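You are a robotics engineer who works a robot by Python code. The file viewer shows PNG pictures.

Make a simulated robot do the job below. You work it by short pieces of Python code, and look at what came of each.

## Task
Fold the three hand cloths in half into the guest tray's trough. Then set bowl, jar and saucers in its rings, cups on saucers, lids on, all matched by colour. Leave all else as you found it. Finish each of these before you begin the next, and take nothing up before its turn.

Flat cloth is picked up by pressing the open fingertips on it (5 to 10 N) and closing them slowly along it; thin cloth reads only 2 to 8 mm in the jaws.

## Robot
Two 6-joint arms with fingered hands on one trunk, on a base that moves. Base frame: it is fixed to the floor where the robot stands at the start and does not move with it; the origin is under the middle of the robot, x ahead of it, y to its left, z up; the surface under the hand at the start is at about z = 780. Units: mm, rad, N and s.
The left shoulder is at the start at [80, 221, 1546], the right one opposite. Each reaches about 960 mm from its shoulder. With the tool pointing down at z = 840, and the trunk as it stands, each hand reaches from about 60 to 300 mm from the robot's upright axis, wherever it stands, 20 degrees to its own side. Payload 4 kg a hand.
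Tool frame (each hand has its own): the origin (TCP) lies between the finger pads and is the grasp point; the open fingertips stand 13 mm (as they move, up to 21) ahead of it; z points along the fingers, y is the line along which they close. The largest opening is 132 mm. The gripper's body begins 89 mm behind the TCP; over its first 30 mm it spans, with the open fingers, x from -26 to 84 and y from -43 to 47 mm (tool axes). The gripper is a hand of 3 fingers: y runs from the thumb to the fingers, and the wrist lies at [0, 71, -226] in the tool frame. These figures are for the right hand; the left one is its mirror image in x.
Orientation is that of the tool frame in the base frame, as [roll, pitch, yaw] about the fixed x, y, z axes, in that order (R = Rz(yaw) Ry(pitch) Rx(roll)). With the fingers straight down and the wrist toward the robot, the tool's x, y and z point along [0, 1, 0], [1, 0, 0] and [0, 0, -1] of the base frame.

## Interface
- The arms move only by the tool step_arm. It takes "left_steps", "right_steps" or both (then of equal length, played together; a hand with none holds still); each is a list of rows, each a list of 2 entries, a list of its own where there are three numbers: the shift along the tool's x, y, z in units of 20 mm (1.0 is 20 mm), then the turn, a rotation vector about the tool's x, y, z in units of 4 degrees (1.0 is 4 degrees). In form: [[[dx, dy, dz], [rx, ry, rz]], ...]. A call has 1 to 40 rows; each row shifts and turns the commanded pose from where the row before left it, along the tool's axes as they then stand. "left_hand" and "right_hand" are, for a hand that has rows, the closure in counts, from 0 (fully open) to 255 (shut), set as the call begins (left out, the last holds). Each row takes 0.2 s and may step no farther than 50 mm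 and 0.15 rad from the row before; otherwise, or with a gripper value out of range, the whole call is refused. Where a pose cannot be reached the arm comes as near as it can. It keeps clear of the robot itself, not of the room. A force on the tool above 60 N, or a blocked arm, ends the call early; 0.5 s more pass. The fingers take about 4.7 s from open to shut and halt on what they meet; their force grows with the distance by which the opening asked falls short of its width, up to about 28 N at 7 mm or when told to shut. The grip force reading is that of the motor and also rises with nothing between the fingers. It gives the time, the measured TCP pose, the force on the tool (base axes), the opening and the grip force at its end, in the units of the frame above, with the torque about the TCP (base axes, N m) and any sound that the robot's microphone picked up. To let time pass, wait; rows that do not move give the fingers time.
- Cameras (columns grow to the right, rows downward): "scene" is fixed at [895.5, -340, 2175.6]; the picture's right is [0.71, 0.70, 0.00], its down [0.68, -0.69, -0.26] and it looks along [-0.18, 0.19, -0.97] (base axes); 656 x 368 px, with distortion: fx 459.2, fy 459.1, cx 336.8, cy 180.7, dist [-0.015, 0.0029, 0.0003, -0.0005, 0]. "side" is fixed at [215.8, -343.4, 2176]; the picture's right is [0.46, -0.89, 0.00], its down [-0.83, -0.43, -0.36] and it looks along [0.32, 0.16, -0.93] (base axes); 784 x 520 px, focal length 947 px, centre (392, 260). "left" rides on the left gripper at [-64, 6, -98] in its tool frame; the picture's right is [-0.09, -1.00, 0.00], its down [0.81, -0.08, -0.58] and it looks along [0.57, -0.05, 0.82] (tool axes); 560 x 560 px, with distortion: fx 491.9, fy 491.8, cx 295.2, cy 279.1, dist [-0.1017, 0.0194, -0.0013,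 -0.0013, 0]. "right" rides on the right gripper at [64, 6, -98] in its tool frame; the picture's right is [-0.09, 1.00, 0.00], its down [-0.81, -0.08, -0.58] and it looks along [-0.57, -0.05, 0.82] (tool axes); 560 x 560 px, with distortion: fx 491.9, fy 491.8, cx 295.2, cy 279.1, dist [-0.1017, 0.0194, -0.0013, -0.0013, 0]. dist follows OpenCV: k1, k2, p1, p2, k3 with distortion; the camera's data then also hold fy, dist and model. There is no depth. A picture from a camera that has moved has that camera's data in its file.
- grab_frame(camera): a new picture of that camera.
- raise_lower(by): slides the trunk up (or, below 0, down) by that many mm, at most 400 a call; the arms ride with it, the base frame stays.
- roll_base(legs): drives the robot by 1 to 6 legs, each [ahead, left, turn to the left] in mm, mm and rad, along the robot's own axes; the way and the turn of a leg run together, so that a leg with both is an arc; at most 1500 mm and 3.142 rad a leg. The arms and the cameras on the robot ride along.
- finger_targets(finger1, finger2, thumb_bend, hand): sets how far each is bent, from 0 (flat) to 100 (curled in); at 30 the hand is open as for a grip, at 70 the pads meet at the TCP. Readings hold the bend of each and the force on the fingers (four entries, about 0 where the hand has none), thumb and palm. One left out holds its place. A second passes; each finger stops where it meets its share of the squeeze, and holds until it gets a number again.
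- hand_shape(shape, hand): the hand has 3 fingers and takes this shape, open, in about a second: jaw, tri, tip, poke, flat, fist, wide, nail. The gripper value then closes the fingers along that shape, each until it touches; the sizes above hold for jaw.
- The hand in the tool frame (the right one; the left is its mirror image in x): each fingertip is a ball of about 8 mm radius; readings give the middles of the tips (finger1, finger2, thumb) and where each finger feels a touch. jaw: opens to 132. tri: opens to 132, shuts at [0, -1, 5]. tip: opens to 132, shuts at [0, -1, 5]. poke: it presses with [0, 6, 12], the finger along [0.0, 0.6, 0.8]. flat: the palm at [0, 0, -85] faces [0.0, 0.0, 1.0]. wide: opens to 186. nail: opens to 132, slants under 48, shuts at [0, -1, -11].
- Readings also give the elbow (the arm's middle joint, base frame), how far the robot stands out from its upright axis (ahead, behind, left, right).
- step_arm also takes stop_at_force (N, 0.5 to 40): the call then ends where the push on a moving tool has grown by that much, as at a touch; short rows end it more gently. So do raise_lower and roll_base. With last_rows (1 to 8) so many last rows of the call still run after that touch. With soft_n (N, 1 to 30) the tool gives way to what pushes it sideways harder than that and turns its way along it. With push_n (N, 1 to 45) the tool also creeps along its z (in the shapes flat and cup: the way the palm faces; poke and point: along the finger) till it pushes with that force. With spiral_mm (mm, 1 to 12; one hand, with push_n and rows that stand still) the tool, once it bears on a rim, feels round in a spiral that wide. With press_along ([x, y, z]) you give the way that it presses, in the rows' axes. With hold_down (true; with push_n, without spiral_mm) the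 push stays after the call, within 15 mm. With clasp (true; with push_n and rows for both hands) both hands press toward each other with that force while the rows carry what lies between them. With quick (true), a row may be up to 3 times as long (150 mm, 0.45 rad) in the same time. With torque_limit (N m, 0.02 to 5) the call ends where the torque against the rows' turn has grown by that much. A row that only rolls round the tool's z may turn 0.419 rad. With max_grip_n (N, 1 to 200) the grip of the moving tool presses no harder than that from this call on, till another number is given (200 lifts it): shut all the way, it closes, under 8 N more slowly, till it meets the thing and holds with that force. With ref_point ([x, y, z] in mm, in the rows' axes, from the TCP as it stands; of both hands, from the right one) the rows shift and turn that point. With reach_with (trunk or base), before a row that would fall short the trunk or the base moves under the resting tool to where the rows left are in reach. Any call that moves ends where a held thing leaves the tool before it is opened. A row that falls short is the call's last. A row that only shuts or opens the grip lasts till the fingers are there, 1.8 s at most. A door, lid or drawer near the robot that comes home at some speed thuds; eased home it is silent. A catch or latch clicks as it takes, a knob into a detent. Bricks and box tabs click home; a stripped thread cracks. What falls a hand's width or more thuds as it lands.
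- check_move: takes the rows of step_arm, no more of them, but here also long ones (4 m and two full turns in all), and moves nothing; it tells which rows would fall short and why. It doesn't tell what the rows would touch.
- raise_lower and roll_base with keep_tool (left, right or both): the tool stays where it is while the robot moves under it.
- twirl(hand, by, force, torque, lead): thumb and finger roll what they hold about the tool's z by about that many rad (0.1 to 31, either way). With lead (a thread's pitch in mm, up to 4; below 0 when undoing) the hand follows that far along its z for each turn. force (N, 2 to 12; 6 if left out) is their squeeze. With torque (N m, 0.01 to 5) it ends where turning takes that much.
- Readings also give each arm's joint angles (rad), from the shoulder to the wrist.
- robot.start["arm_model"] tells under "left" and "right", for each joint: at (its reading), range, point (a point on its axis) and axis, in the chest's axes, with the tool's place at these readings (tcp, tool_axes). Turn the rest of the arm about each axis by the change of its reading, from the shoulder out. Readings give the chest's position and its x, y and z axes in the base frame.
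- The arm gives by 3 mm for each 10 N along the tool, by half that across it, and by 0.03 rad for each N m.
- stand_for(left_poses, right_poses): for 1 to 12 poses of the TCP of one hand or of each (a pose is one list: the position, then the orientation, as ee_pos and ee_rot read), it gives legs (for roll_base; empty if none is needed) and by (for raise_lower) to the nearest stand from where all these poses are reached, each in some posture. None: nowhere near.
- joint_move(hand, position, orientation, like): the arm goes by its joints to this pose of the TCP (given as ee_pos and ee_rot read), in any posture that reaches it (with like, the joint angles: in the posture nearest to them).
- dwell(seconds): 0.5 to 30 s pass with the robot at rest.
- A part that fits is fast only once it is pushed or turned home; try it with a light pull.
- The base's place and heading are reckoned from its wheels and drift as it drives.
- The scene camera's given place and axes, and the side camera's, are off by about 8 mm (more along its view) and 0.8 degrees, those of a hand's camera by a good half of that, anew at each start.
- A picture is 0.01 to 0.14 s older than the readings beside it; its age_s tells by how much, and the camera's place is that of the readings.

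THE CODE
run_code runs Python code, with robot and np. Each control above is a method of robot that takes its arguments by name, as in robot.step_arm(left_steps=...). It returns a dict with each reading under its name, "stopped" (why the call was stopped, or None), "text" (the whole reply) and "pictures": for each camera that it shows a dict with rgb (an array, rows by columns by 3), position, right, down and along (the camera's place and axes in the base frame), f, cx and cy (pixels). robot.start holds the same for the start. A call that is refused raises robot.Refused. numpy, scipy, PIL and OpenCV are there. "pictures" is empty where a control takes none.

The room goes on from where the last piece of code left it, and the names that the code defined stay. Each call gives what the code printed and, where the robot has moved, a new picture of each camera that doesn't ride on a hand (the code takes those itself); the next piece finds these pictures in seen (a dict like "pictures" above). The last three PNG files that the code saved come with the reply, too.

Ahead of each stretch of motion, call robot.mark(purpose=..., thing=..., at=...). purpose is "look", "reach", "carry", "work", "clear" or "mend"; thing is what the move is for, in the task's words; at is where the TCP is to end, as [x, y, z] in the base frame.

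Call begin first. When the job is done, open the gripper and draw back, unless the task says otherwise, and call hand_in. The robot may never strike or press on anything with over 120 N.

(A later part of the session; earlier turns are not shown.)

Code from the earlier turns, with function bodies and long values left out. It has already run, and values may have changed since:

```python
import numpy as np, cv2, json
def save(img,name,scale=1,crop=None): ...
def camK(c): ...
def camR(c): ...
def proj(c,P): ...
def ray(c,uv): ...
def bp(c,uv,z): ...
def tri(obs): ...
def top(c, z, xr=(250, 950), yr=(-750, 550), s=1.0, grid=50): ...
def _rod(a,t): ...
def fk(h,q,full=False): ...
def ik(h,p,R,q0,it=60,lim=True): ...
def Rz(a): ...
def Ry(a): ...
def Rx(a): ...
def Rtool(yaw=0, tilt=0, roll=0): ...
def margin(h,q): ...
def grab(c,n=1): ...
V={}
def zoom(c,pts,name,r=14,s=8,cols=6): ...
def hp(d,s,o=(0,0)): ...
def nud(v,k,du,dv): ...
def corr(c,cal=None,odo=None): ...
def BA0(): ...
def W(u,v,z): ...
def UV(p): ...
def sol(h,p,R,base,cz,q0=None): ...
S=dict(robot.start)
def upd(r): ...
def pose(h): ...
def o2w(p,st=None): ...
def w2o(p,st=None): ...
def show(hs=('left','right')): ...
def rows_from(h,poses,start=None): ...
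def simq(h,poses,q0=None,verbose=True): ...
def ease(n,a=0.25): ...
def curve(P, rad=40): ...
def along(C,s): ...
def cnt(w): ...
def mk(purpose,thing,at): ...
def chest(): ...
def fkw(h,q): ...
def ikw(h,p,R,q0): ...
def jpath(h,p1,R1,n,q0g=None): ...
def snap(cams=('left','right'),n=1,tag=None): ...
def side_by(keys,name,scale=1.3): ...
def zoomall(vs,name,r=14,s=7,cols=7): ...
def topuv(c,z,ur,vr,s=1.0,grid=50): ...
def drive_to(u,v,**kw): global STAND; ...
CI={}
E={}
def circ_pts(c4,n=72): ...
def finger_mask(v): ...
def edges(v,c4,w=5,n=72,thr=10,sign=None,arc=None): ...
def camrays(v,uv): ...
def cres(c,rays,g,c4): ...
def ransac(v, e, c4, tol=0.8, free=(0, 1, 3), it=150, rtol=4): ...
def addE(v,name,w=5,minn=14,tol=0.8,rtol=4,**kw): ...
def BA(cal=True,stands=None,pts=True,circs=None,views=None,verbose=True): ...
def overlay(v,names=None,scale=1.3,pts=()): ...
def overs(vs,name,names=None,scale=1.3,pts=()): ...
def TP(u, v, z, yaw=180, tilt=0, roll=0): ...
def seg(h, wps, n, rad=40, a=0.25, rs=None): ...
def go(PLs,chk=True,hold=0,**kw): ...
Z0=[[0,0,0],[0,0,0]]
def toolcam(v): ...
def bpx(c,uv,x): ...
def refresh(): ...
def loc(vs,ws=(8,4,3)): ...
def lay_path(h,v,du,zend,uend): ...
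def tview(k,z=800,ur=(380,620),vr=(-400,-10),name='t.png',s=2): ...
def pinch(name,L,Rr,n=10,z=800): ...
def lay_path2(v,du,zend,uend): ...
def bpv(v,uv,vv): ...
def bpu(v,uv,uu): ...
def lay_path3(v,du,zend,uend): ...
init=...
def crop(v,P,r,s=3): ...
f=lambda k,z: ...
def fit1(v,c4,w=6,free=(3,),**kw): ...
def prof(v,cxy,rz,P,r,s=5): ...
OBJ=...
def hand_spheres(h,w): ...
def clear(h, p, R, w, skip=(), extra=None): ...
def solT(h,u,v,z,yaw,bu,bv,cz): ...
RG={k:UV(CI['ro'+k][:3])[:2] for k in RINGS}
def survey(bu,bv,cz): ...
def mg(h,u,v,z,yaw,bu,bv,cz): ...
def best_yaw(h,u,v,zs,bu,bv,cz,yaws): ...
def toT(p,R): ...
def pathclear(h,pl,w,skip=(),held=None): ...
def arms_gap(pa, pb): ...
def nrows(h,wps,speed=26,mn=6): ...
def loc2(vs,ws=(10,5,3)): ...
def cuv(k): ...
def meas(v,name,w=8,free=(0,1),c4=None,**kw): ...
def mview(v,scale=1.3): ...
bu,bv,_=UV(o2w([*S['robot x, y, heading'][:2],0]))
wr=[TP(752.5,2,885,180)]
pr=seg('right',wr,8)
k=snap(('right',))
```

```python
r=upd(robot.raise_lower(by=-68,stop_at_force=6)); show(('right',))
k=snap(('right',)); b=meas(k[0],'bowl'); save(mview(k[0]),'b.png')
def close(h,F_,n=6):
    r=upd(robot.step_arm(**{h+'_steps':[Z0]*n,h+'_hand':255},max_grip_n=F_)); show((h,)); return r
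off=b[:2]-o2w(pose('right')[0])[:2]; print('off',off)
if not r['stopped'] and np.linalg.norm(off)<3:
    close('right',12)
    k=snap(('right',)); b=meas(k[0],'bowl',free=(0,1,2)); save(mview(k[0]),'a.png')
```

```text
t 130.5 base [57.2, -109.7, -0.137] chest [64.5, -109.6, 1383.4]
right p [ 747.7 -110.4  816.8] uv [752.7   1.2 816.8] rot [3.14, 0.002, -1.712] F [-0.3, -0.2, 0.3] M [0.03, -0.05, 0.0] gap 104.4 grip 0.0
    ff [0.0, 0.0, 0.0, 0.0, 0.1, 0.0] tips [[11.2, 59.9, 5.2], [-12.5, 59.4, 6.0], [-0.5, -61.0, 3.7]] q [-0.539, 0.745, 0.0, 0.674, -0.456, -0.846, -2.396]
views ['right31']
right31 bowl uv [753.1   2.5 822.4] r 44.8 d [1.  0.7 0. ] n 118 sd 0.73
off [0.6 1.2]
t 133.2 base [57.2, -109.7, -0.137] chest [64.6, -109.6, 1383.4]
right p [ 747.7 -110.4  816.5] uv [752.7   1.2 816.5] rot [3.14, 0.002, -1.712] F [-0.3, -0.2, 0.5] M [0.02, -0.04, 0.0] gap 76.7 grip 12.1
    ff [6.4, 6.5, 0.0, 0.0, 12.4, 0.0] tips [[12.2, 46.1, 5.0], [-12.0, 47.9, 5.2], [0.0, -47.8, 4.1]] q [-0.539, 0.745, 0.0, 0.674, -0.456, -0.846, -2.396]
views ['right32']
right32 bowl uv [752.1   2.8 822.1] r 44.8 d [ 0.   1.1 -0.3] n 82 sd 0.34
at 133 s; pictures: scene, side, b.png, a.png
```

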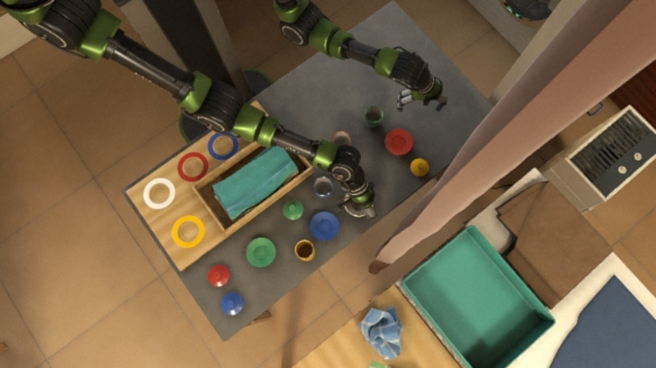

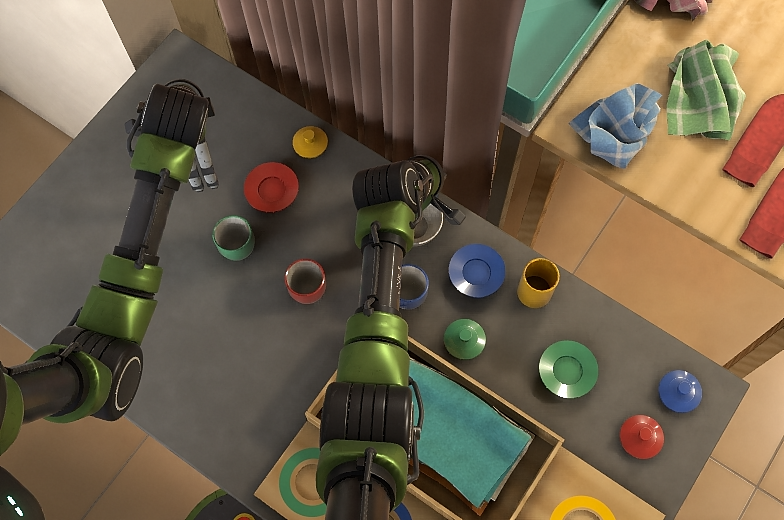

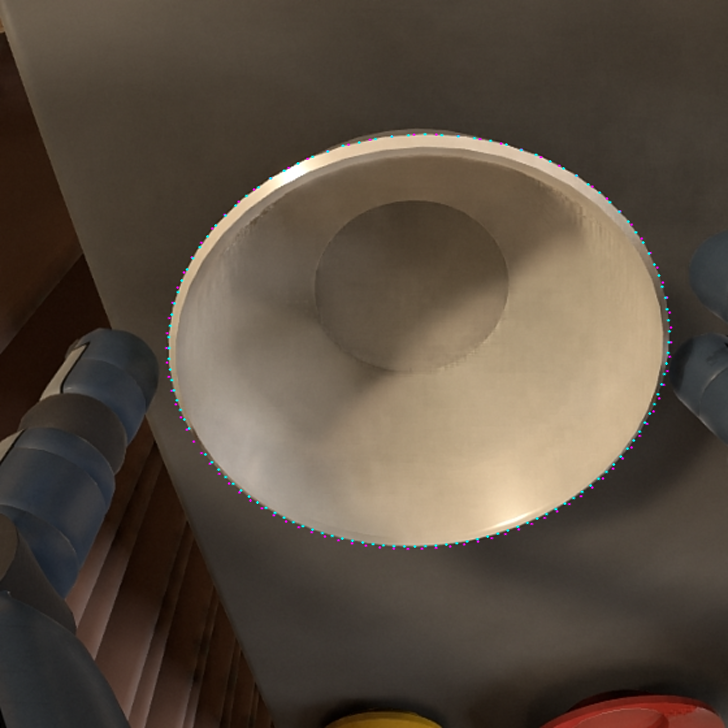

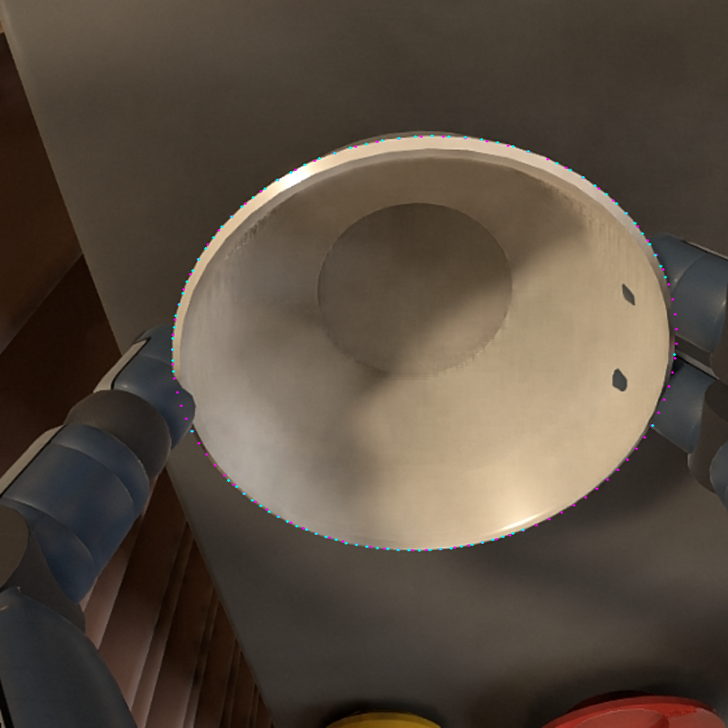

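```python
mk('carry','bowl',W(*RG['W'],824))
upd(robot.raise_lower(by=68)); show(('right',))
def inhand(v,name,rel_z,**kw):
    h=V[v]['name']; p,R=pose(h); pw=o2w(p)
    c4=meas(v,name,c4=np.r_[pw[:2],pw[2]+rel_z,CI[name][3]],free=(0,1,2),**kw)
    t=R.T@(w2o(c4[:3])-p); print('   in tool',t); return t
k=snap(('right',)); t=inhand(k[0],'bowl',5.6)
wr=[TP(735,-15,920,178),TP(380,-425,920,125),TP(*RG['W'],880,115)]
pr=seg('right',wr,28,rad=40); simq('right',pr); print(pathclear('right',pr,90,('bowl',),held=(45,37)))
if abs(t[2]+5.6)<3:
    go({'right':pr}); show(('right',))
    k=snap(('right','side','scene')); t=inhand(k[0],'bowl',5.6)
    save(np.hstack([mview(k[0]),overlay(k[0],[x for x in CI if x[0]=='r'])]),'a.png')
```

```text
t 134.7 base [57.2, -109.7, -0.137] chest [65.0, -109.5, 1449.6]
right p [ 747.9 -109.4  884.3] uv [752.7   2.2 884.3] rot [3.14, 0.002, -1.712] F [0.1, -0.3, -1.6] M [0.04, -0.01, 0.0] gap 76.7 grip 11.6
    ff [6.5, 6.4, 0.0, 0.0, 12.3, 0.1] tips [[12.2, 46.1, 5.0], [-12.0, 47.9, 5.2], [0.0, -47.8, 4.1]] q [-0.541, 0.745, 0.0, 0.679, -0.454, -0.853, -2.398]
views ['right33']
right33 bowl uv [752.1   3.8 889.9] r 44.8 d [ 0.   2.1 67.5] n 94 sd 0.37
   in tool [-1.6  0.6 -5.6]
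right worst 0.0 margins [1.3 0.6 0.3 2.3 0.6 0.5] maxdq 0.12 qend [ 0.5 -0.5  2.2 -0.5 -1.1 -2.4]
(np.float64(34.9), 'cupB', 2)
right hand would fall short: row 24, 25, 26, 27, 28 (row 24: the arm would meet the robot's body; short by 22.0 mm and 0.052 rad; no clear posture reaches the last pose from here; it does with the base 0.0 mm ahead and 100.0 to the left; it does with the tool turned by [-0.227, 0.122, 0.0] rad about the base axes; with reach_with the robot looks for a place from which the rows are in reach)
right fingertips at the last pose, as now bent (base frame): [[252.0, -470.0, 876.0], [275.0, -462.0, 876.0], [291.0, -556.0, 877.0]]
Traceback (most recent call last):
  File "code48", line 12, in <module>
    go({'right':pr}); show(('right',))
    ~~^^^^^^^^^^^^^^
  File "code16", line 20, in go
    if 'every row is in reach' not in t: print(t); raise RuntimeError('short')
                                                   ^^^^^^^^^^^^^^^^^^^^^^^^^^^
RuntimeError: short
at 135 s; pictures: scene, side
```

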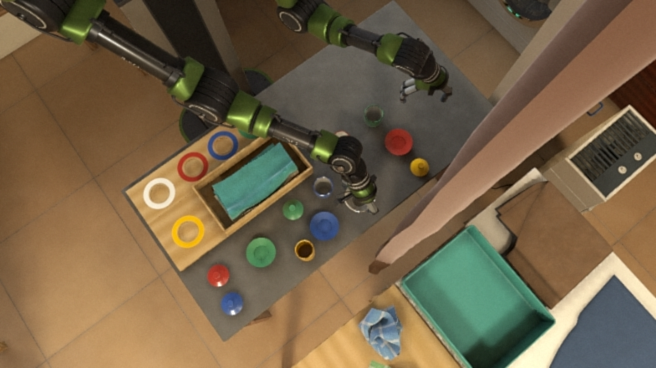

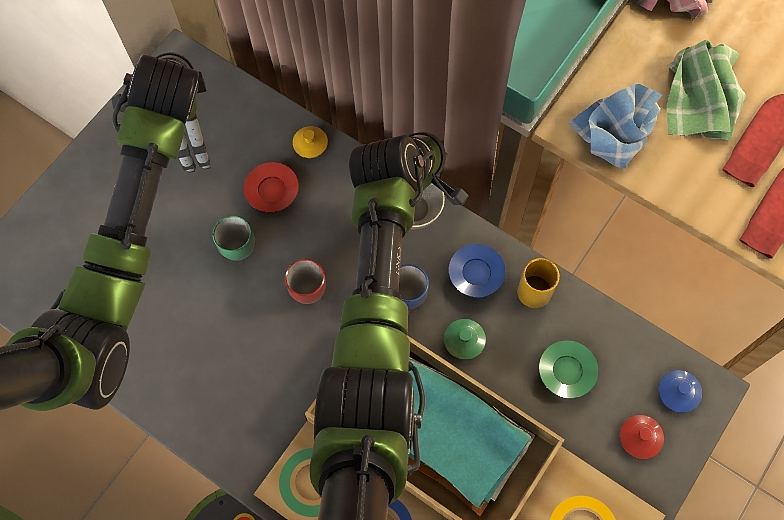

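```python
def ok(h,poses):
    t=robot.check_move(**{h+'_steps':rows_from(h,poses)})['text']
    return 'ok' if 'every row is in reach' in t else t.split('\n')[0][:130]
for y in(40,55,70,85,100):
    print('W',y,ok('right',[TP(560,-250,920,140),TP(420,-420,920,y+10),TP(*RG['W'],885,y),TP(*RG['W'],822,y)]),round(mg('right',*RG['W'],822,y,bu,bv,1450),2),round(mg('right',*RG['W'],885,y,bu,bv,1450),2))
for nm,zs,ys in(('Y',(930,850),(110,130)),('B',(920,805),(120,135,150)),('G',(920,805),(135,160,215)),('R',(930,875),(70,90,110,130))):
    for y in ys: print(nm,y,ok('right',[TP(560,-250,930,150),TP(*RG[nm],zs[0],y),TP(*RG[nm],zs[1],y)]))
```

```text
W 40 right hand would fall short: row 2, 3 (row 2: joint 5 at its end (1 is at the shoulder); short by 59.0 mm and 0.419 rad; another p 0.11 -1
W 55 ok 0.26 0.12
W 70 right hand would fall short: row 3, 4 (row 3: the arm would meet the robot's body; short by 13.0 mm and 0.017 rad; the last pose i 0.43 0.29
W 85 right hand would fall short: row 3, 4 (row 3: the arm would meet the robot's body; short by 29.0 mm and 0.052 rad; the last pose i 0.57 0.38
W 100 right hand would fall short: row 3, 4 (row 3: the arm would meet the robot's body; short by 47.0 mm and 0.087 rad; the last pose i 0.54 0.35
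Y 110 ok
Y 130 ok
B 120 ok
B 135 ok
B 150 ok
G 135 ok
G 160 ok
G 215 ok
R 70 right hand would fall short: row 2, 3 (row 2: joint 5 at its end (1 is at the shoulder); short by 59.0 mm and 0.349 rad; the last 
R 90 ok
R 110 ok
R 130 ok
at 135 s; pictures: scene, side
```

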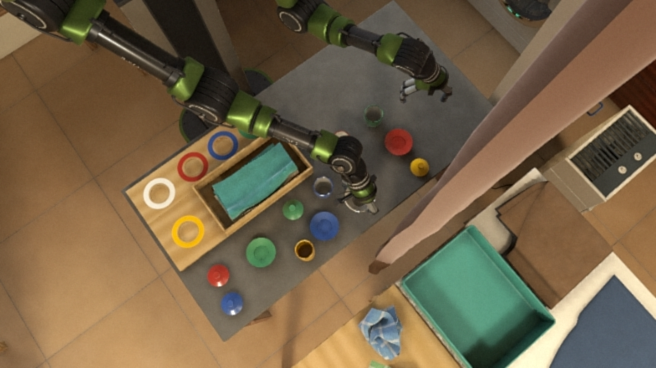

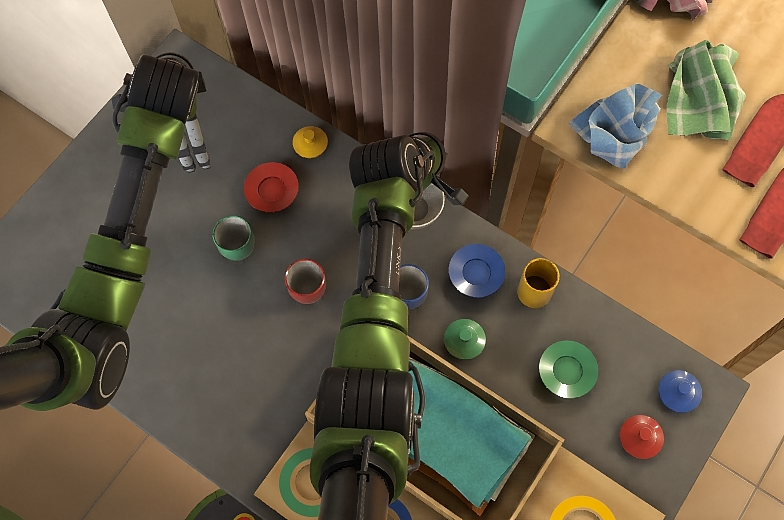

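```python
wr=[TP(735,-15,918,178),TP(520,-285,918,128),TP(395,-425,905,78),TP(*RG['W'],872,58)]
pr=seg('right',wr,34,rad=50,a=0.2); simq('right',pr); print(pathclear('right',pr,90,('bowl',),held=(45,37)))
print(ok('right',pr+[TP(*RG['W'],845,58),TP(*RG['W'],820,58)]))
go({'right':pr}); show(('right',))
k=snap(('right','side','scene')); t=inhand(k[0],'bowl',5.6)
save(np.hstack([mview(k[0]),overlay(k[0],[x for x in CI if x[0]=='r'])]),'a.png')
```

```text
right worst 0.0 margins [1.3 0.8 0.4 2.1 0.2 0.5] maxdq 0.11 qend [ 0.4 -0.4  2.1 -0.7 -1.8 -1.5]
(np.float64(27.7), 'trough', 27)
ok
t 142.6 base [57.2, -109.7, -0.137] chest [62.5, -110.7, 1449.6]
right p [ 276.2 -510.5  872.8] uv [ 342.7 -461.8  872.8] rot [3.14, -0.004, 2.44] F [0.2, 0.0, -1.0] M [0.02, 0.03, -0.03] gap 76.6 grip 12.1
    ff [6.5, 6.4, 0.0, 0.0, 12.3, 0.0] tips [[12.2, 46.1, 5.0], [-12.0, 47.9, 5.2], [0.0, -47.8, 4.1]] q [0.363, -0.375, 0.0, 2.093, -0.703, -1.812, -1.513]
views ['right34', 'side34', 'scene34']
right34 bowl uv [ 344.2 -461.1  878. ] r 44.8 d [-407.9 -462.8   55.6] n 80 sd 0.34
   in tool [-0.9  1.4 -5.2]
at 143 s; pictures: scene, side, a.png
```

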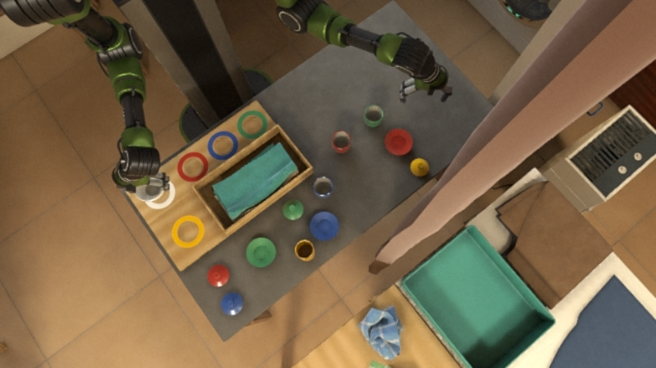

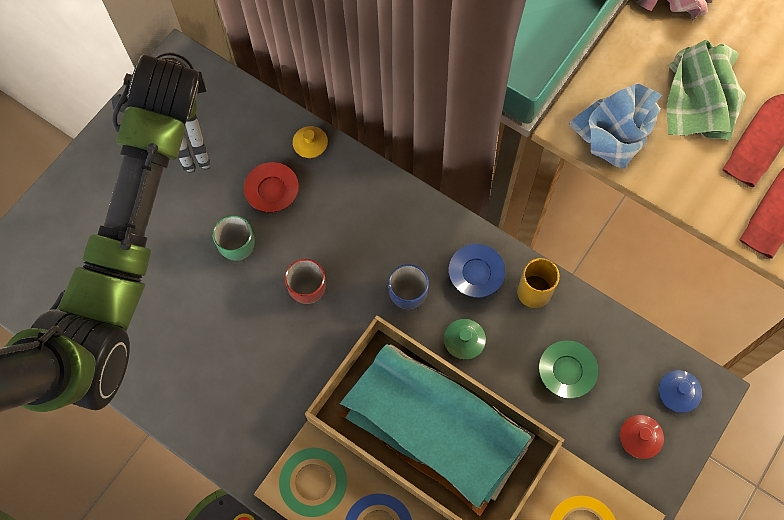

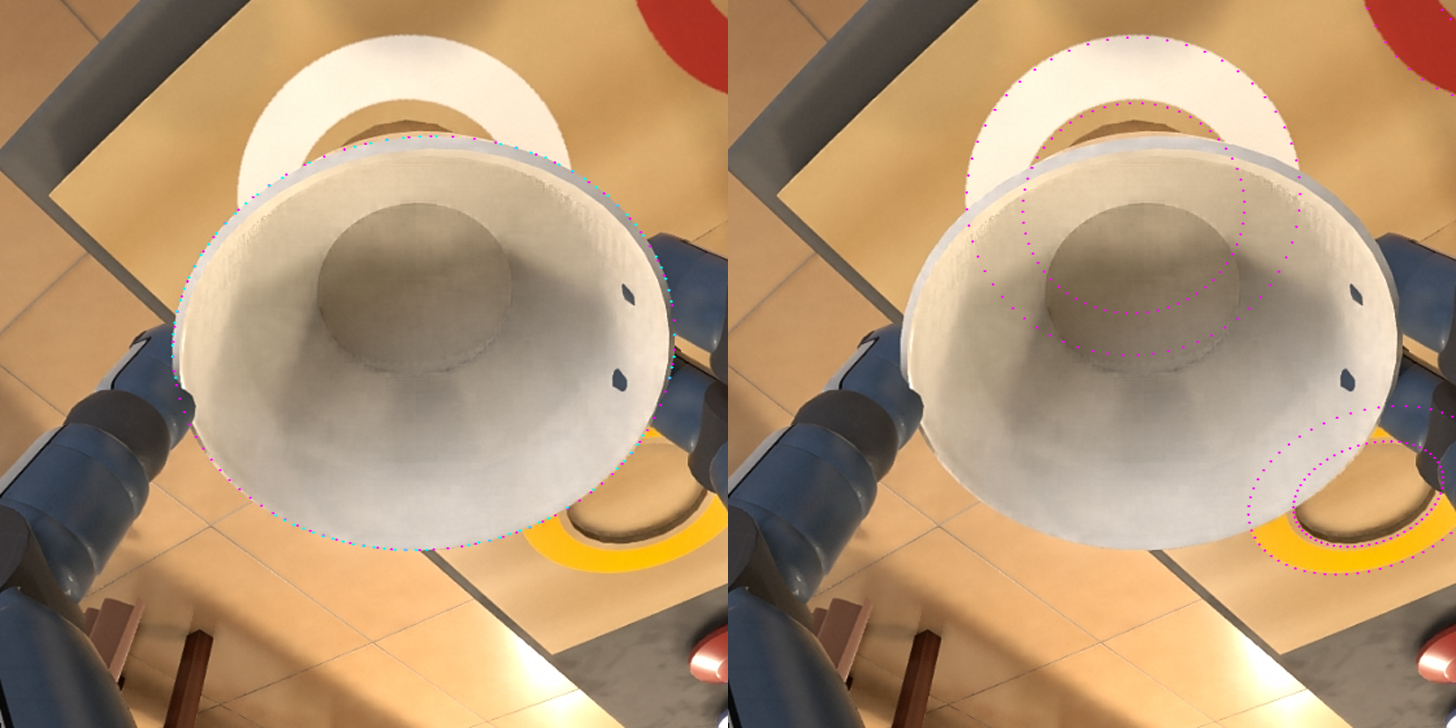

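```python
def setdown(h,cxy,t,yaw,z_touch,above=8,below=3,F_=3,n=7,step=1.3):
    # cxy: world centre of the seat; t: held thing's centre in the tool frame
    u,v,_=UV(np.r_[cxy[:2],0]); p,R=TP(u,v,z_touch+above,yaw); d=R@np.array([t[0],t[1],0]); p=p-d
    p0,_=pose(h); mid=p.copy(); mid[2]=p[2]+0.45*(p0[2]-p[2])
    go({h:seg(h,[(mid,R),(p,R)],n,rad=10,a=0.35)})
    p1,_=pose(h); print('err',p1-p)
    m=int(np.ceil((above+below)/step)); e=p-np.array([0,0,above+below])
    pl=[(np.r_[p1[:2]+(p[:2]-p1[:2])*min(1,(i+1)/2),p1[2]+(e[2]-p1[2])*(i+1)/m],R) for i in range(m)]
    r=go({h:pl},chk=False,stop_at_force=F_); show((h,)); return r
c1=meas(k[0],'roW',arc=None); c2=meas(k[0],'riW',free=(0,1)); meas(k[0],'roY')
r=setdown('right',c1[:2],(-1.4,0.8),58,824)
k=snap(('right',)); inhand(k[0],'bowl',5.6); save(mview(k[0]),'a.png')
```

```text
right34 roW uv [ 344.6 -462.3  792. ] r 48.8 d [-0.6  0.3  0. ] n 57 sd 0.3
right34 riW uv [ 344.4 -462.1  792. ] r 32.5 d [-0.9  0.5  0. ] n 41 sd 0.51
right34 roY uv [ 498.5 -456.8  792.1] r 49.0 d [-1.9  0.1  0. ] n 45 sd 0.32
err [ 0.7  0.5 -0.1]
STOPPED: stopped in row 9 (right hand): the force on the tool changed by as much as was asked; the commanded pose now lies on the row's line, as far along as the tool got
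t 146.9 base [57.2, -109.7, -0.137] chest [62.5, -110.8, 1449.5]
right p [ 276.  -511.1  823.9] uv [ 342.6 -462.4  823.9] rot [3.14, -0.005, 2.438] F [-0.2, 0.0, -0.2] M [0.0, -0.02, 0.01] gap 76.2 grip 11.7
    ff [6.5, 6.7, 0.0, 0.0, 12.9, 0.0] tips [[12.2, 46.1, 5.0], [-12.2, 45.8, 5.2], [-0.4, -49.1, 4.2]] q [0.365, -0.368, 0.0, 1.944, -0.686, -1.703, -1.426]
views ['right35']
right35 bowl uv [ 344.2 -462.9  828.6] r 44.8 d [-407.8 -464.7    6.2] n 69 sd 0.33
   in tool [-1.6  0.5 -4.7]
at 147 s; pictures: scene, side, a.png
```

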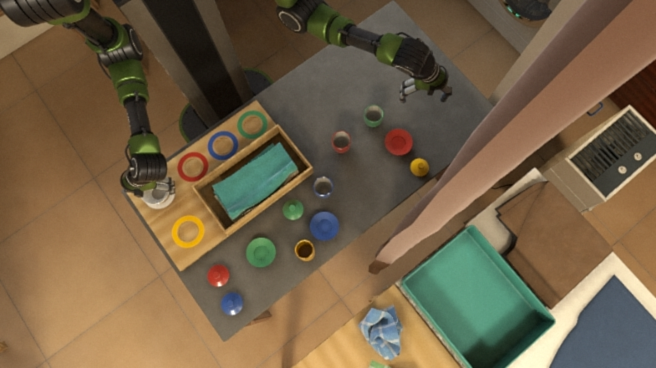

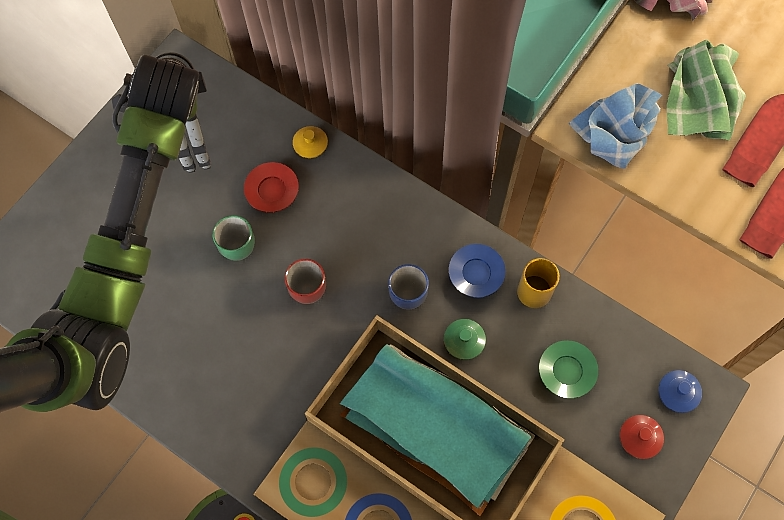

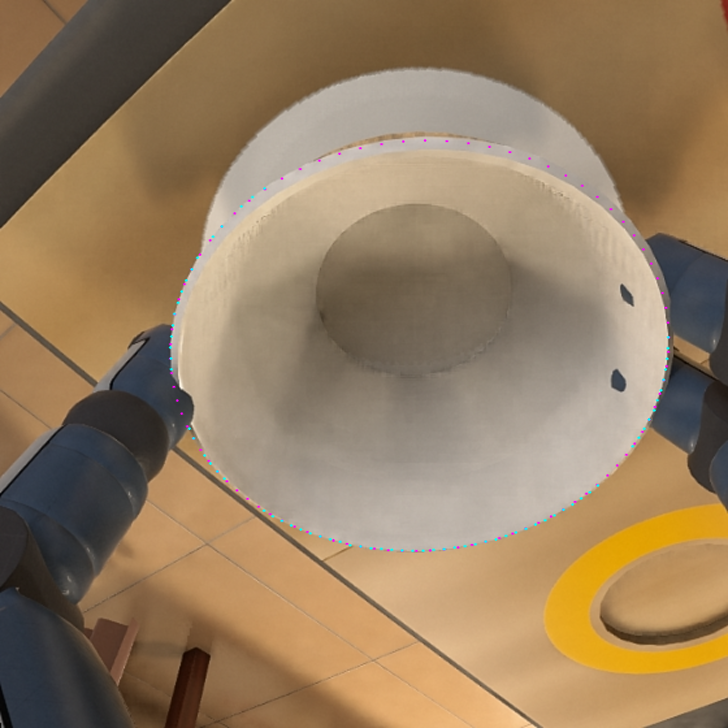

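```python
def release(h,w,name,at):
    mk('clear',name,at)
    w0=S[h+'_finger_gap']; n=int(np.ceil(abs(w-w0)/28/0.2))+1
    upd(robot.step_arm(**{h+'_steps':[Z0]*n,h+'_hand':cnt(w)})); show((h,))
def here(h,dz,yaw):
    u,v,z=UV(o2w(pose(h)[0])); return TP(u,v,z+dz,yaw)
release('right',103,'bowl',W(*RG['W'],885))
OBJ['bowl']=[*RG['W'],45,830]
CI['jar'][2]=855.5
go({'right':seg('right',[here('right',50,58)],6,a=0.4)})
k=snap(('right',)); b=meas(k[0],'bowl',c4=np.r_[CI['roW'][:2],829.5,44.8],free=(0,1,2)); CI['bowl']=b; save(mview(k[0]),'b.png')
mk('reach','jar',W(*cuv('jar'),840))
wr=[TP(400,-425,905,80),TP(700,-245,915,155),TP(*cuv('jar'),897,168)]
pr=seg('right',wr,26,rad=50,a=0.2); simq('right',pr+[TP(*cuv('jar'),840,168)]); print(pathclear('right',pr,103))
go({'right':pr},right_hand=cnt(72)); show(('right',))
k=snap(('right','side')); j=meas(k[0],'jar',free=(0,1,2)); save(mview(k[0]),'a.png')
```

```text
t 149.0 base [57.2, -109.7, -0.137] chest [62.5, -110.6, 1449.6]
right p [ 276.  -511.5  823.7] uv [ 342.6 -462.8  823.7] rot [3.142, -0.005, 2.44] F [-0.2, 0.1, 0.1] M [-0.01, -0.04, 0.01] gap 101.1 grip 0.0
    ff [0.0, 0.0, 0.0, 0.0, 0.1, 0.1] tips [[12.6, 59.3, 5.5], [-11.8, 59.3, 4.4], [0.4, -60.8, 4.3]] q [0.367, -0.368, 0.0, 1.943, -0.688, -1.703, -1.426]
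views ['right36']
right36 bowl uv [ 344.  -462.2  829.6] r 44.8 d [-408.1 -463.9    7.2] n 112 sd 0.2
right worst 0.0 margins [1.5 0.8 0.4 2.1 0.2 0.4] maxdq 0.22 qend [-0.2  0.6  0.9 -0.4 -0.8 -2.6]
(np.float64(34.7), 'bowl', 0)
t 156.3 base [57.2, -109.7, -0.137] chest [64.5, -110.3, 1449.6]
right p [ 733.4 -324.   897.1] uv [ 768.8 -212.3  897.1] rot [3.138, 0.0, -1.925] F [-0.2, -0.4, 0.2] M [0.06, -0.04, -0.01] gap 71.1 grip 0.1
    ff [0.1, 0.1, 0.0, 0.0, 0.0, 0.1] tips [[11.8, 44.3, 4.7], [-12.0, 43.5, 4.8], [0.1, -44.9, 4.9]] q [-0.213, 0.501, 0.0, 1.138, -0.318, -1.011, -2.634]
views ['right37', 'side37']
right37 jar uv [ 769.6 -213.3  856.3] r 23.5 d [ 0.6 -0.6  0.8] n 120 sd 0.12
at 156 s; pictures: scene, side, b.png, a.png
```

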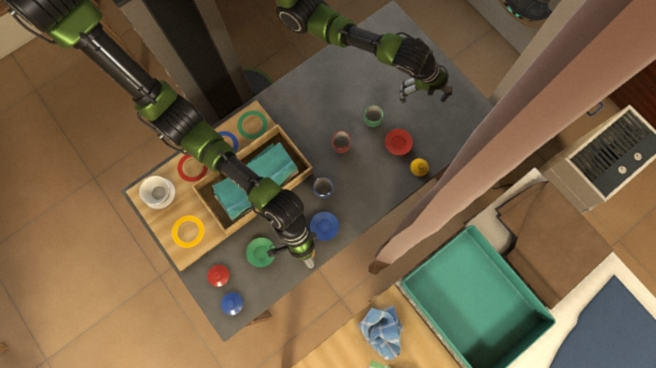

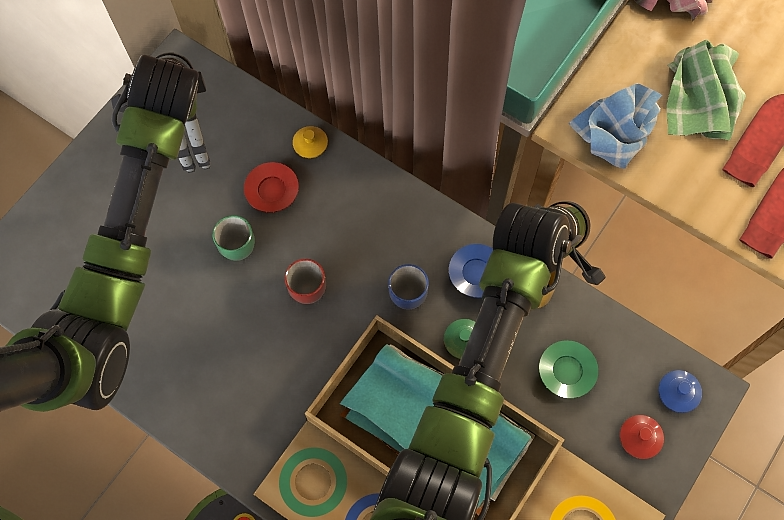

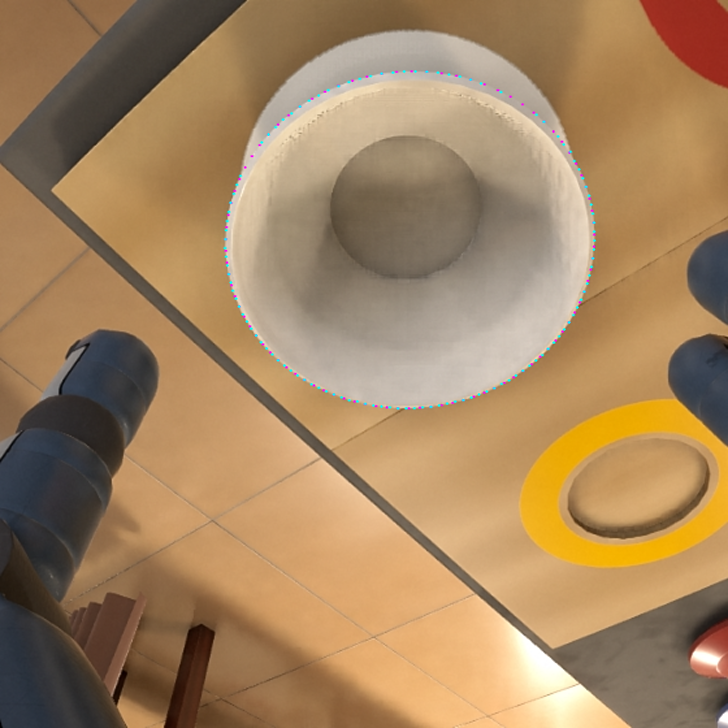

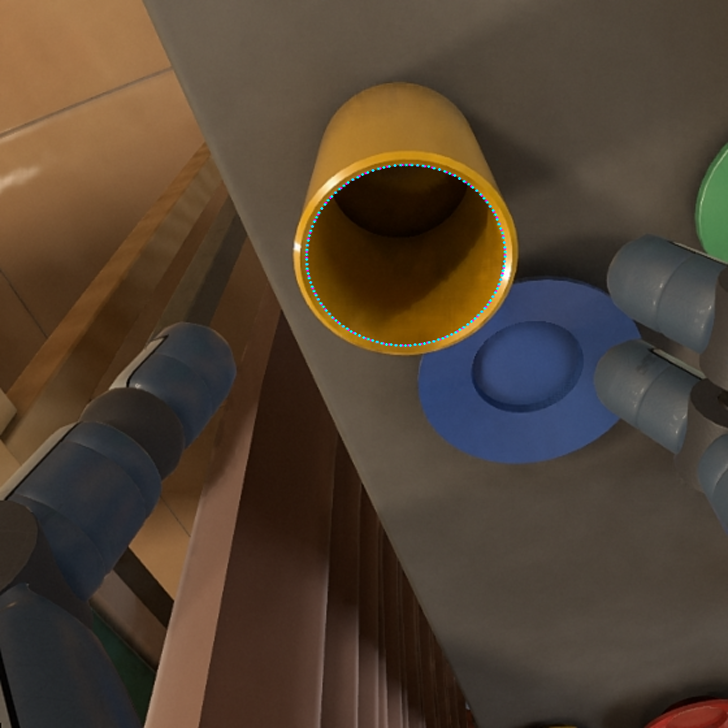

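```python
def descend_grip(h,name,c4,z,yaw,F_,n=6,nclose=5,tol=2.5,**kw):
    u,v,_=UV(c4[:3]); p,R=TP(u,v,z,yaw); p0,_=pose(h); mid=p.copy(); mid[2]=z+0.5*(p0[2]-z)
    r=go({h:seg(h,[(mid,R),(p,R)],n,rad=10,a=0.4)})
    k=snap((h,)); b=meas(k[0],name,c4=c4,w=5,**kw); off=b[:2]-o2w(pose(h)[0])[:2]; print('off',off,'z',pose(h)[0][2],'F',S[h+'_wrist_force'])
    if r['stopped'] or np.linalg.norm(off)>tol:
        save(mview(k[0]),'a.png'); raise RuntimeError('not centred')
    close(h,F_,nclose)
CI['jar']=j
descend_grip('right','jar',j,840,168,10)
k=snap(('right',)); t0=inhand(k[0],'jar',16.3); save(mview(k[0]),'b.png')
mk('carry','jar',W(*RG['Y'],847))
wr=[here('right',80,168),TP(520,-438,925,128),TP(*RG['Y'],885,125)]
pr=seg('right',wr,26,rad=45,a=0.25); simq('right',pr); print(pathclear('right',pr,60,('jar',),held=(27,60)))
go({'right':pr}); show(('right',))
k=snap(('right','side')); t=inhand(k[0],'jar',16.3); c1=meas(k[0],'roY'); meas(k[0],'riY')
save(mview(k[0]),'a.png')
```

```text
views ['right38']
right38 jar uv [ 769.4 -213.9  856.3] r 23.5 d [-0.2 -0.7  0. ] n 115 sd 0.42
off [-0.9 -0.2] z 839.8 F [0.0, 0.1, 0.0]
t 160.2 base [57.2, -109.7, -0.137] chest [64.6, -110.4, 1449.6]
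right p [ 734.7 -325.6  839.8] uv [ 770.3 -213.7  839.8] rot [-3.138, -0.004, -1.923] F [0.3, -0.1, 0.4] M [0.01, 0.0, -0.01] gap 47.3 grip 9.6
    ff [4.7, 5.2, 0.0, 0.0, 10.1, 0.0] tips [[12.0, 30.9, 4.6], [-11.7, 31.9, 4.8], [0.4, -32.1, 4.9]] q [-0.213, 0.531, 0.0, 0.92, -0.374, -0.829, -2.552]
views ['right39']
right39 jar uv [ 769.  -212.9  855.6] r 23.5 d [-0.6  0.3 -0.7] n 100 sd 0.29
   in tool [ -0.4   1.4 -15.8]
right worst 0.0 margins [1.6 1.  0.6 2.4 0.6 0.3] maxdq 0.1 qend [ 0.3 -0.2  2.  -0.4 -1.3 -2.4]
(np.float64(23.2), 'trough', 15)
t 165.9 base [57.2, -109.7, -0.137] chest [63.0, -110.9, 1449.6]
right p [ 432.7 -529.2  883.6] uv [ 500.3 -458.1  883.6] rot [-3.14, 0.0, -2.67] F [0.2, -0.2, -0.5] M [0.06, 0.04, -0.02] gap 47.3 grip 10.1
    ff [4.9, 5.2, 0.0, 0.0, 9.9, 0.0] tips [[12.0, 30.9, 4.6], [-11.7, 31.9, 4.8], [0.4, -32.1, 4.9]] q [0.269, -0.171, 0.0, 1.958, -0.447, -1.243, -2.424]
views ['right40', 'side40']
right40 jar uv [ 499.3 -456.4  899.3] r 23.5 d [-270.3 -243.1   43. ] n 112 sd 0.27
   in tool [ -0.2   1.9 -15.7]
right40 roY uv [ 500.  -457.9  792.1] r 49.0 d [-0.4 -0.9  0. ] n 85 sd 0.2
right40 riY uv [ 500.7 -456.2  791.5] r 30.8 d [0.7 0.1 0. ] n 43 sd 0.86
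at 166 s; pictures: scene, side, b.png, a.png
```

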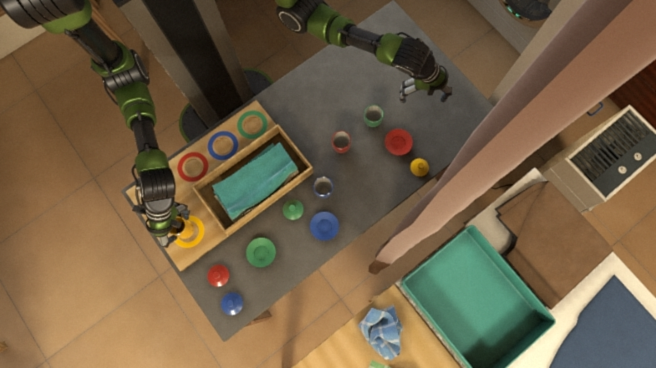

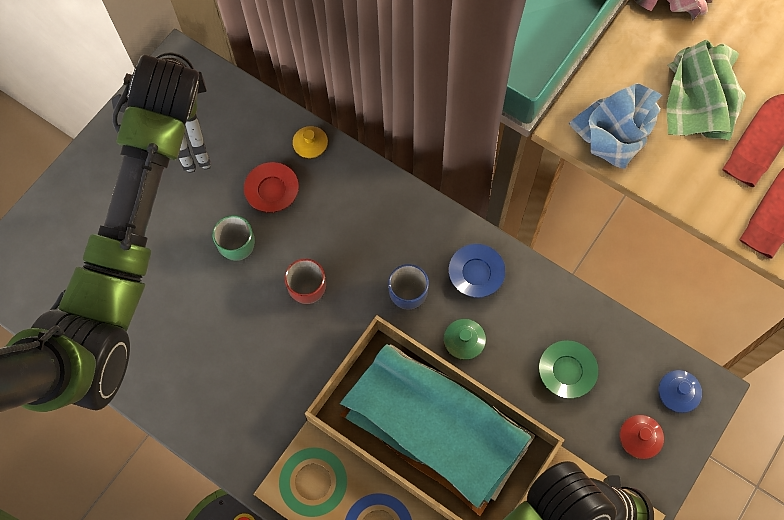

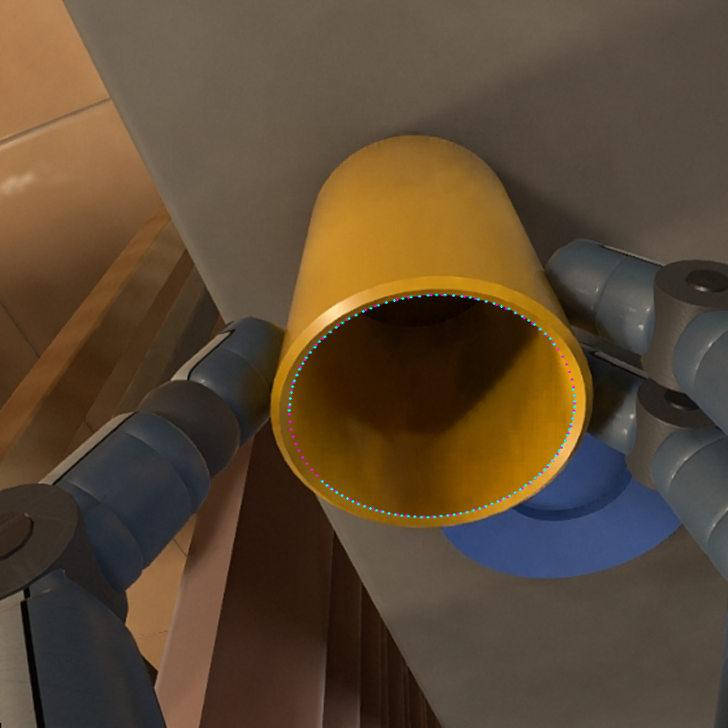

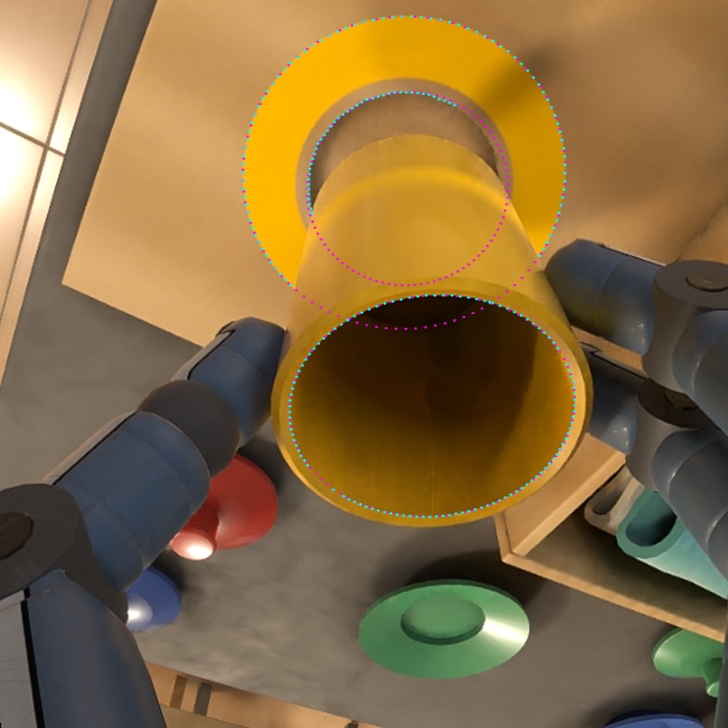

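```python
r=setdown('right',c1[:2],t,125,847.2)
k=snap(('right',)); inhand(k[0],'jar',16); save(mview(k[0]),'b.png')
z=pose('right')[0][2]
if r['stopped'] and z<848.8:
    release('right',72,'jar',W(*RG['Y'],905))
    OBJ['jar']=[*RG['Y'],27,864]
    mk('reach','blue saucer',W(*cuv('sauB'),799))
    wr=[here('right',65,125),TP(715,-160,905,175),TP(*cuv('sauB'),868,180)]
    pr=seg('right',wr,24,rad=45,a=0.25); simq('right',pr+[TP(*cuv('sauB'),799,180)]); print(pathclear('right',pr[4:],100))
    for y in range(160,200,5): print(y,clear('right',np.array([*cuv('sauB'),799]),Rtool(y),100,('sauB',)),round(mg('right',*cuv('sauB'),799,y,bu,bv,1450),2))
```

```text
err [0.3 0.2 0.2]
STOPPED: stopped in row 9 (right hand): the force on the tool changed by as much as was asked; the commanded pose now lies on the row's line, as far along as the tool got
t 170.1 base [57.2, -109.7, -0.137] chest [63.1, -110.9, 1449.5]
right p [ 432.8 -530.6  847.5] uv [ 500.6 -459.5  847.5] rot [3.135, 0.004, -2.677] F [0.0, 0.3, -0.1] M [-0.02, -0.02, 0.0] gap 47.5 grip 10.2
    ff [5.0, 5.2, 0.0, 0.0, 9.6, 0.1] tips [[12.0, 30.9, 4.6], [-11.7, 31.9, 4.8], [0.4, -32.1, 4.9]] q [0.276, -0.171, 0.0, 1.855, -0.457, -1.154, -2.377]
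views ['right41']
right41 jar uv [ 499.7 -457.9  863.5] r 23.5 d [-269.9 -244.7    7.2] n 116 sd 0.18
   in tool [ -0.3   1.9 -16. ]
t 172.3 base [57.2, -109.7, -0.137] chest [62.9, -110.8, 1449.6]
right p [ 432.8 -530.7  847.7] uv [ 500.6 -459.6  847.7] rot [3.135, 0.004, -2.677] F [0.0, -0.1, 0.2] M [0.03, -0.01, 0.0] gap 70.9 grip 0.0
    ff [0.0, 0.0, 0.1, 0.0, 0.1, 0.0] tips [[11.9, 43.8, 5.2], [-12.0, 43.9, 5.1], [0.0, -44.7, 4.0]] q [0.276, -0.171, 0.0, 1.855, -0.457, -1.154, -2.377]
right worst 0.0 margins [1.5 1.  0.6 2.4 0.7 0.3] maxdq 0.34 qend [-0.4  0.6  0.7 -0.4 -0.7 -2.6]
(np.float64(29.8), 'cupB', 19)
160 (np.float64(4.189540156646942), 'cupB') 0.37
165 (np.float64(6.160583060229811), 'cupB') 0.42
170 (np.float64(9.132042341938984), 'cupB') 0.46
175 (np.float64(12.924258992096753), 'cupB') 0.49
180 (np.float64(11.583692461572157), 'lidG') 0.51
185 (np.float64(9.696276571019771), 'lidG') 0.49
190 (np.float64(8.755196980391547), 'lidG') 0.33
195 (np.float64(8.81987971058823), 'lidG') -1
at 172 s; pictures: scene, side, b.png
```

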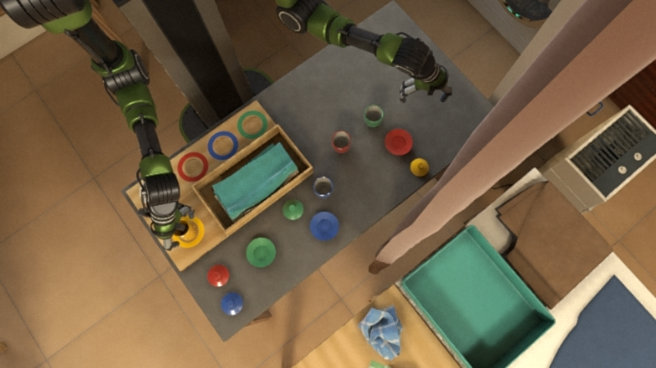

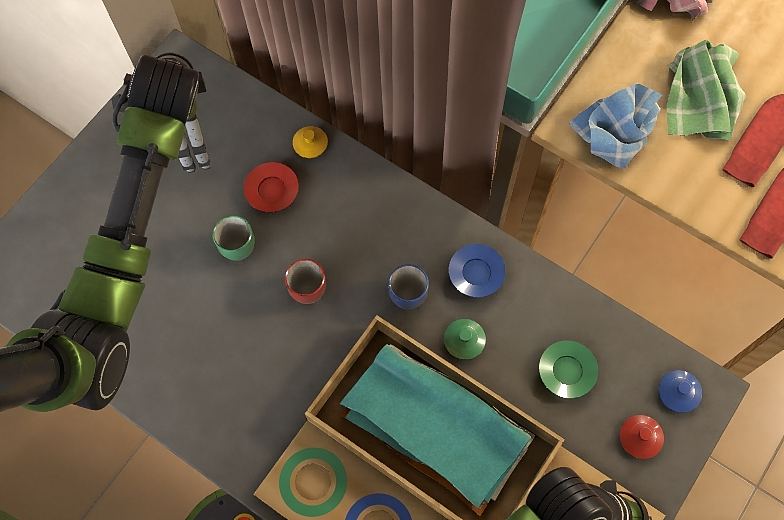

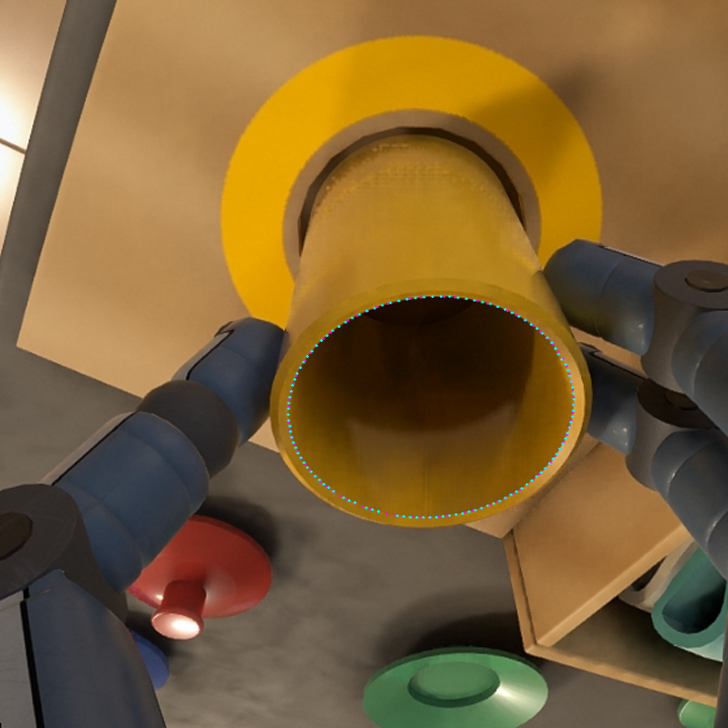

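```python
for nm in 'GB':
    for y in(115,120,125,130,135,140): print(nm,y,clear('right',np.array([*RG[nm],806.5]),Rtool(y),100),[round(mg('right',*RG[nm],z,y,bu,bv,1450),2) for z in(806,860,905)])
mk('reach','green saucer',W(*cuv('sauG'),799))
wr=[here('right',62,125),TP(670,-335,900,155),TP(*cuv('sauG'),858,158)]
pr=seg('right',wr,18,rad=40,a=0.3); simq('right',pr+[TP(*cuv('sauG'),799,158)]); print(pathclear('right',pr[4:],100))
go({'right':pr},right_hand=cnt(101)); show(('right',))
k=snap(('right','side','scene')); s_g=meas(k[0],'sauG'); meas(k[0],'sauG',free=(0,1,2)); save(mview(k[0]),'a.png')
```

```text
G 115 (np.float64(30.595248259679693), 'trough') [np.float64(0.06), -1, -1]
G 120 (np.float64(25.858609351303492), 'trough') [np.float64(0.1), -1, -1]
G 125 (np.float64(21.391868685855663), 'trough') [np.float64(0.15), np.float64(0.03), -1]
G 130 (np.float64(17.238078196792415), 'trough') [np.float64(0.2), np.float64(0.08), -1]
G 135 (np.float64(13.439922277774862), 'trough') [np.float64(0.25), np.float64(0.13), np.float64(0.03)]
G 140 (np.float64(10.039118070859843), 'trough') [np.float64(0.3), np.float64(0.18), np.float64(0.08)]
B 115 (np.float64(30.64818517652253), 'trough') [np.float64(0.25), np.float64(0.13), np.float64(0.02)]
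B 120 (np.float64(25.91117733530573), 'trough') [np.float64(0.3), np.float64(0.18), np.float64(0.08)]
B 125 (np.float64(21.443931231350525), 'trough') [np.float64(0.35), np.float64(0.24), np.float64(0.13)]
B 130 (np.float64(17.289440133960667), 'trough') [np.float64(0.41), np.float64(0.29), np.float64(0.19)]
B 135 (np.float64(13.490305000333304), 'trough') [np.float64(0.47), np.float64(0.35), np.float64(0.25)]
B 140 (np.float64(10.088129547092507), 'trough') [np.float64(0.53), np.float64(0.41), np.float64(0.29)]
right worst 0.0 margins [1.6 1.  0.6 2.4 0.7 0.4] maxdq 0.2 qend [-0.   0.3  1.2 -0.4 -0.9 -2.6]
(np.float64(37.7), 'trough', 12)
t 176.5 base [57.2, -109.7, -0.137] chest [64.0, -110.6, 1449.6]
right p [ 639.  -418.6  857. ] uv [ 688.8 -319.3  857. ] rot [3.142, -0.005, -2.098] F [-0.3, -0.2, 0.4] M [0.03, -0.05, 0.0] gap 100.9 grip 0.0
    ff [0.0, 0.0, 0.0, 0.0, 0.1, 0.0] tips [[12.1, 58.5, 4.9], [-12.5, 57.3, 5.4], [0.0, -58.5, 4.2]] q [-0.051, 0.237, 0.0, 1.415, -0.328, -1.026, -2.625]
views ['right42', 'side42', 'scene42']
right42 sauG uv [ 688.6 -320.1  796.9] r 43.8 d [-0.1 -0.6  0. ] n 120 sd 0.29
right42 sauG uv [ 688.6 -320.   796.9] r 43.8 d [-0.1 -0.6 -0. ] n 120 sd 0.29
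at 176 s; pictures: scene, side, a.png
```

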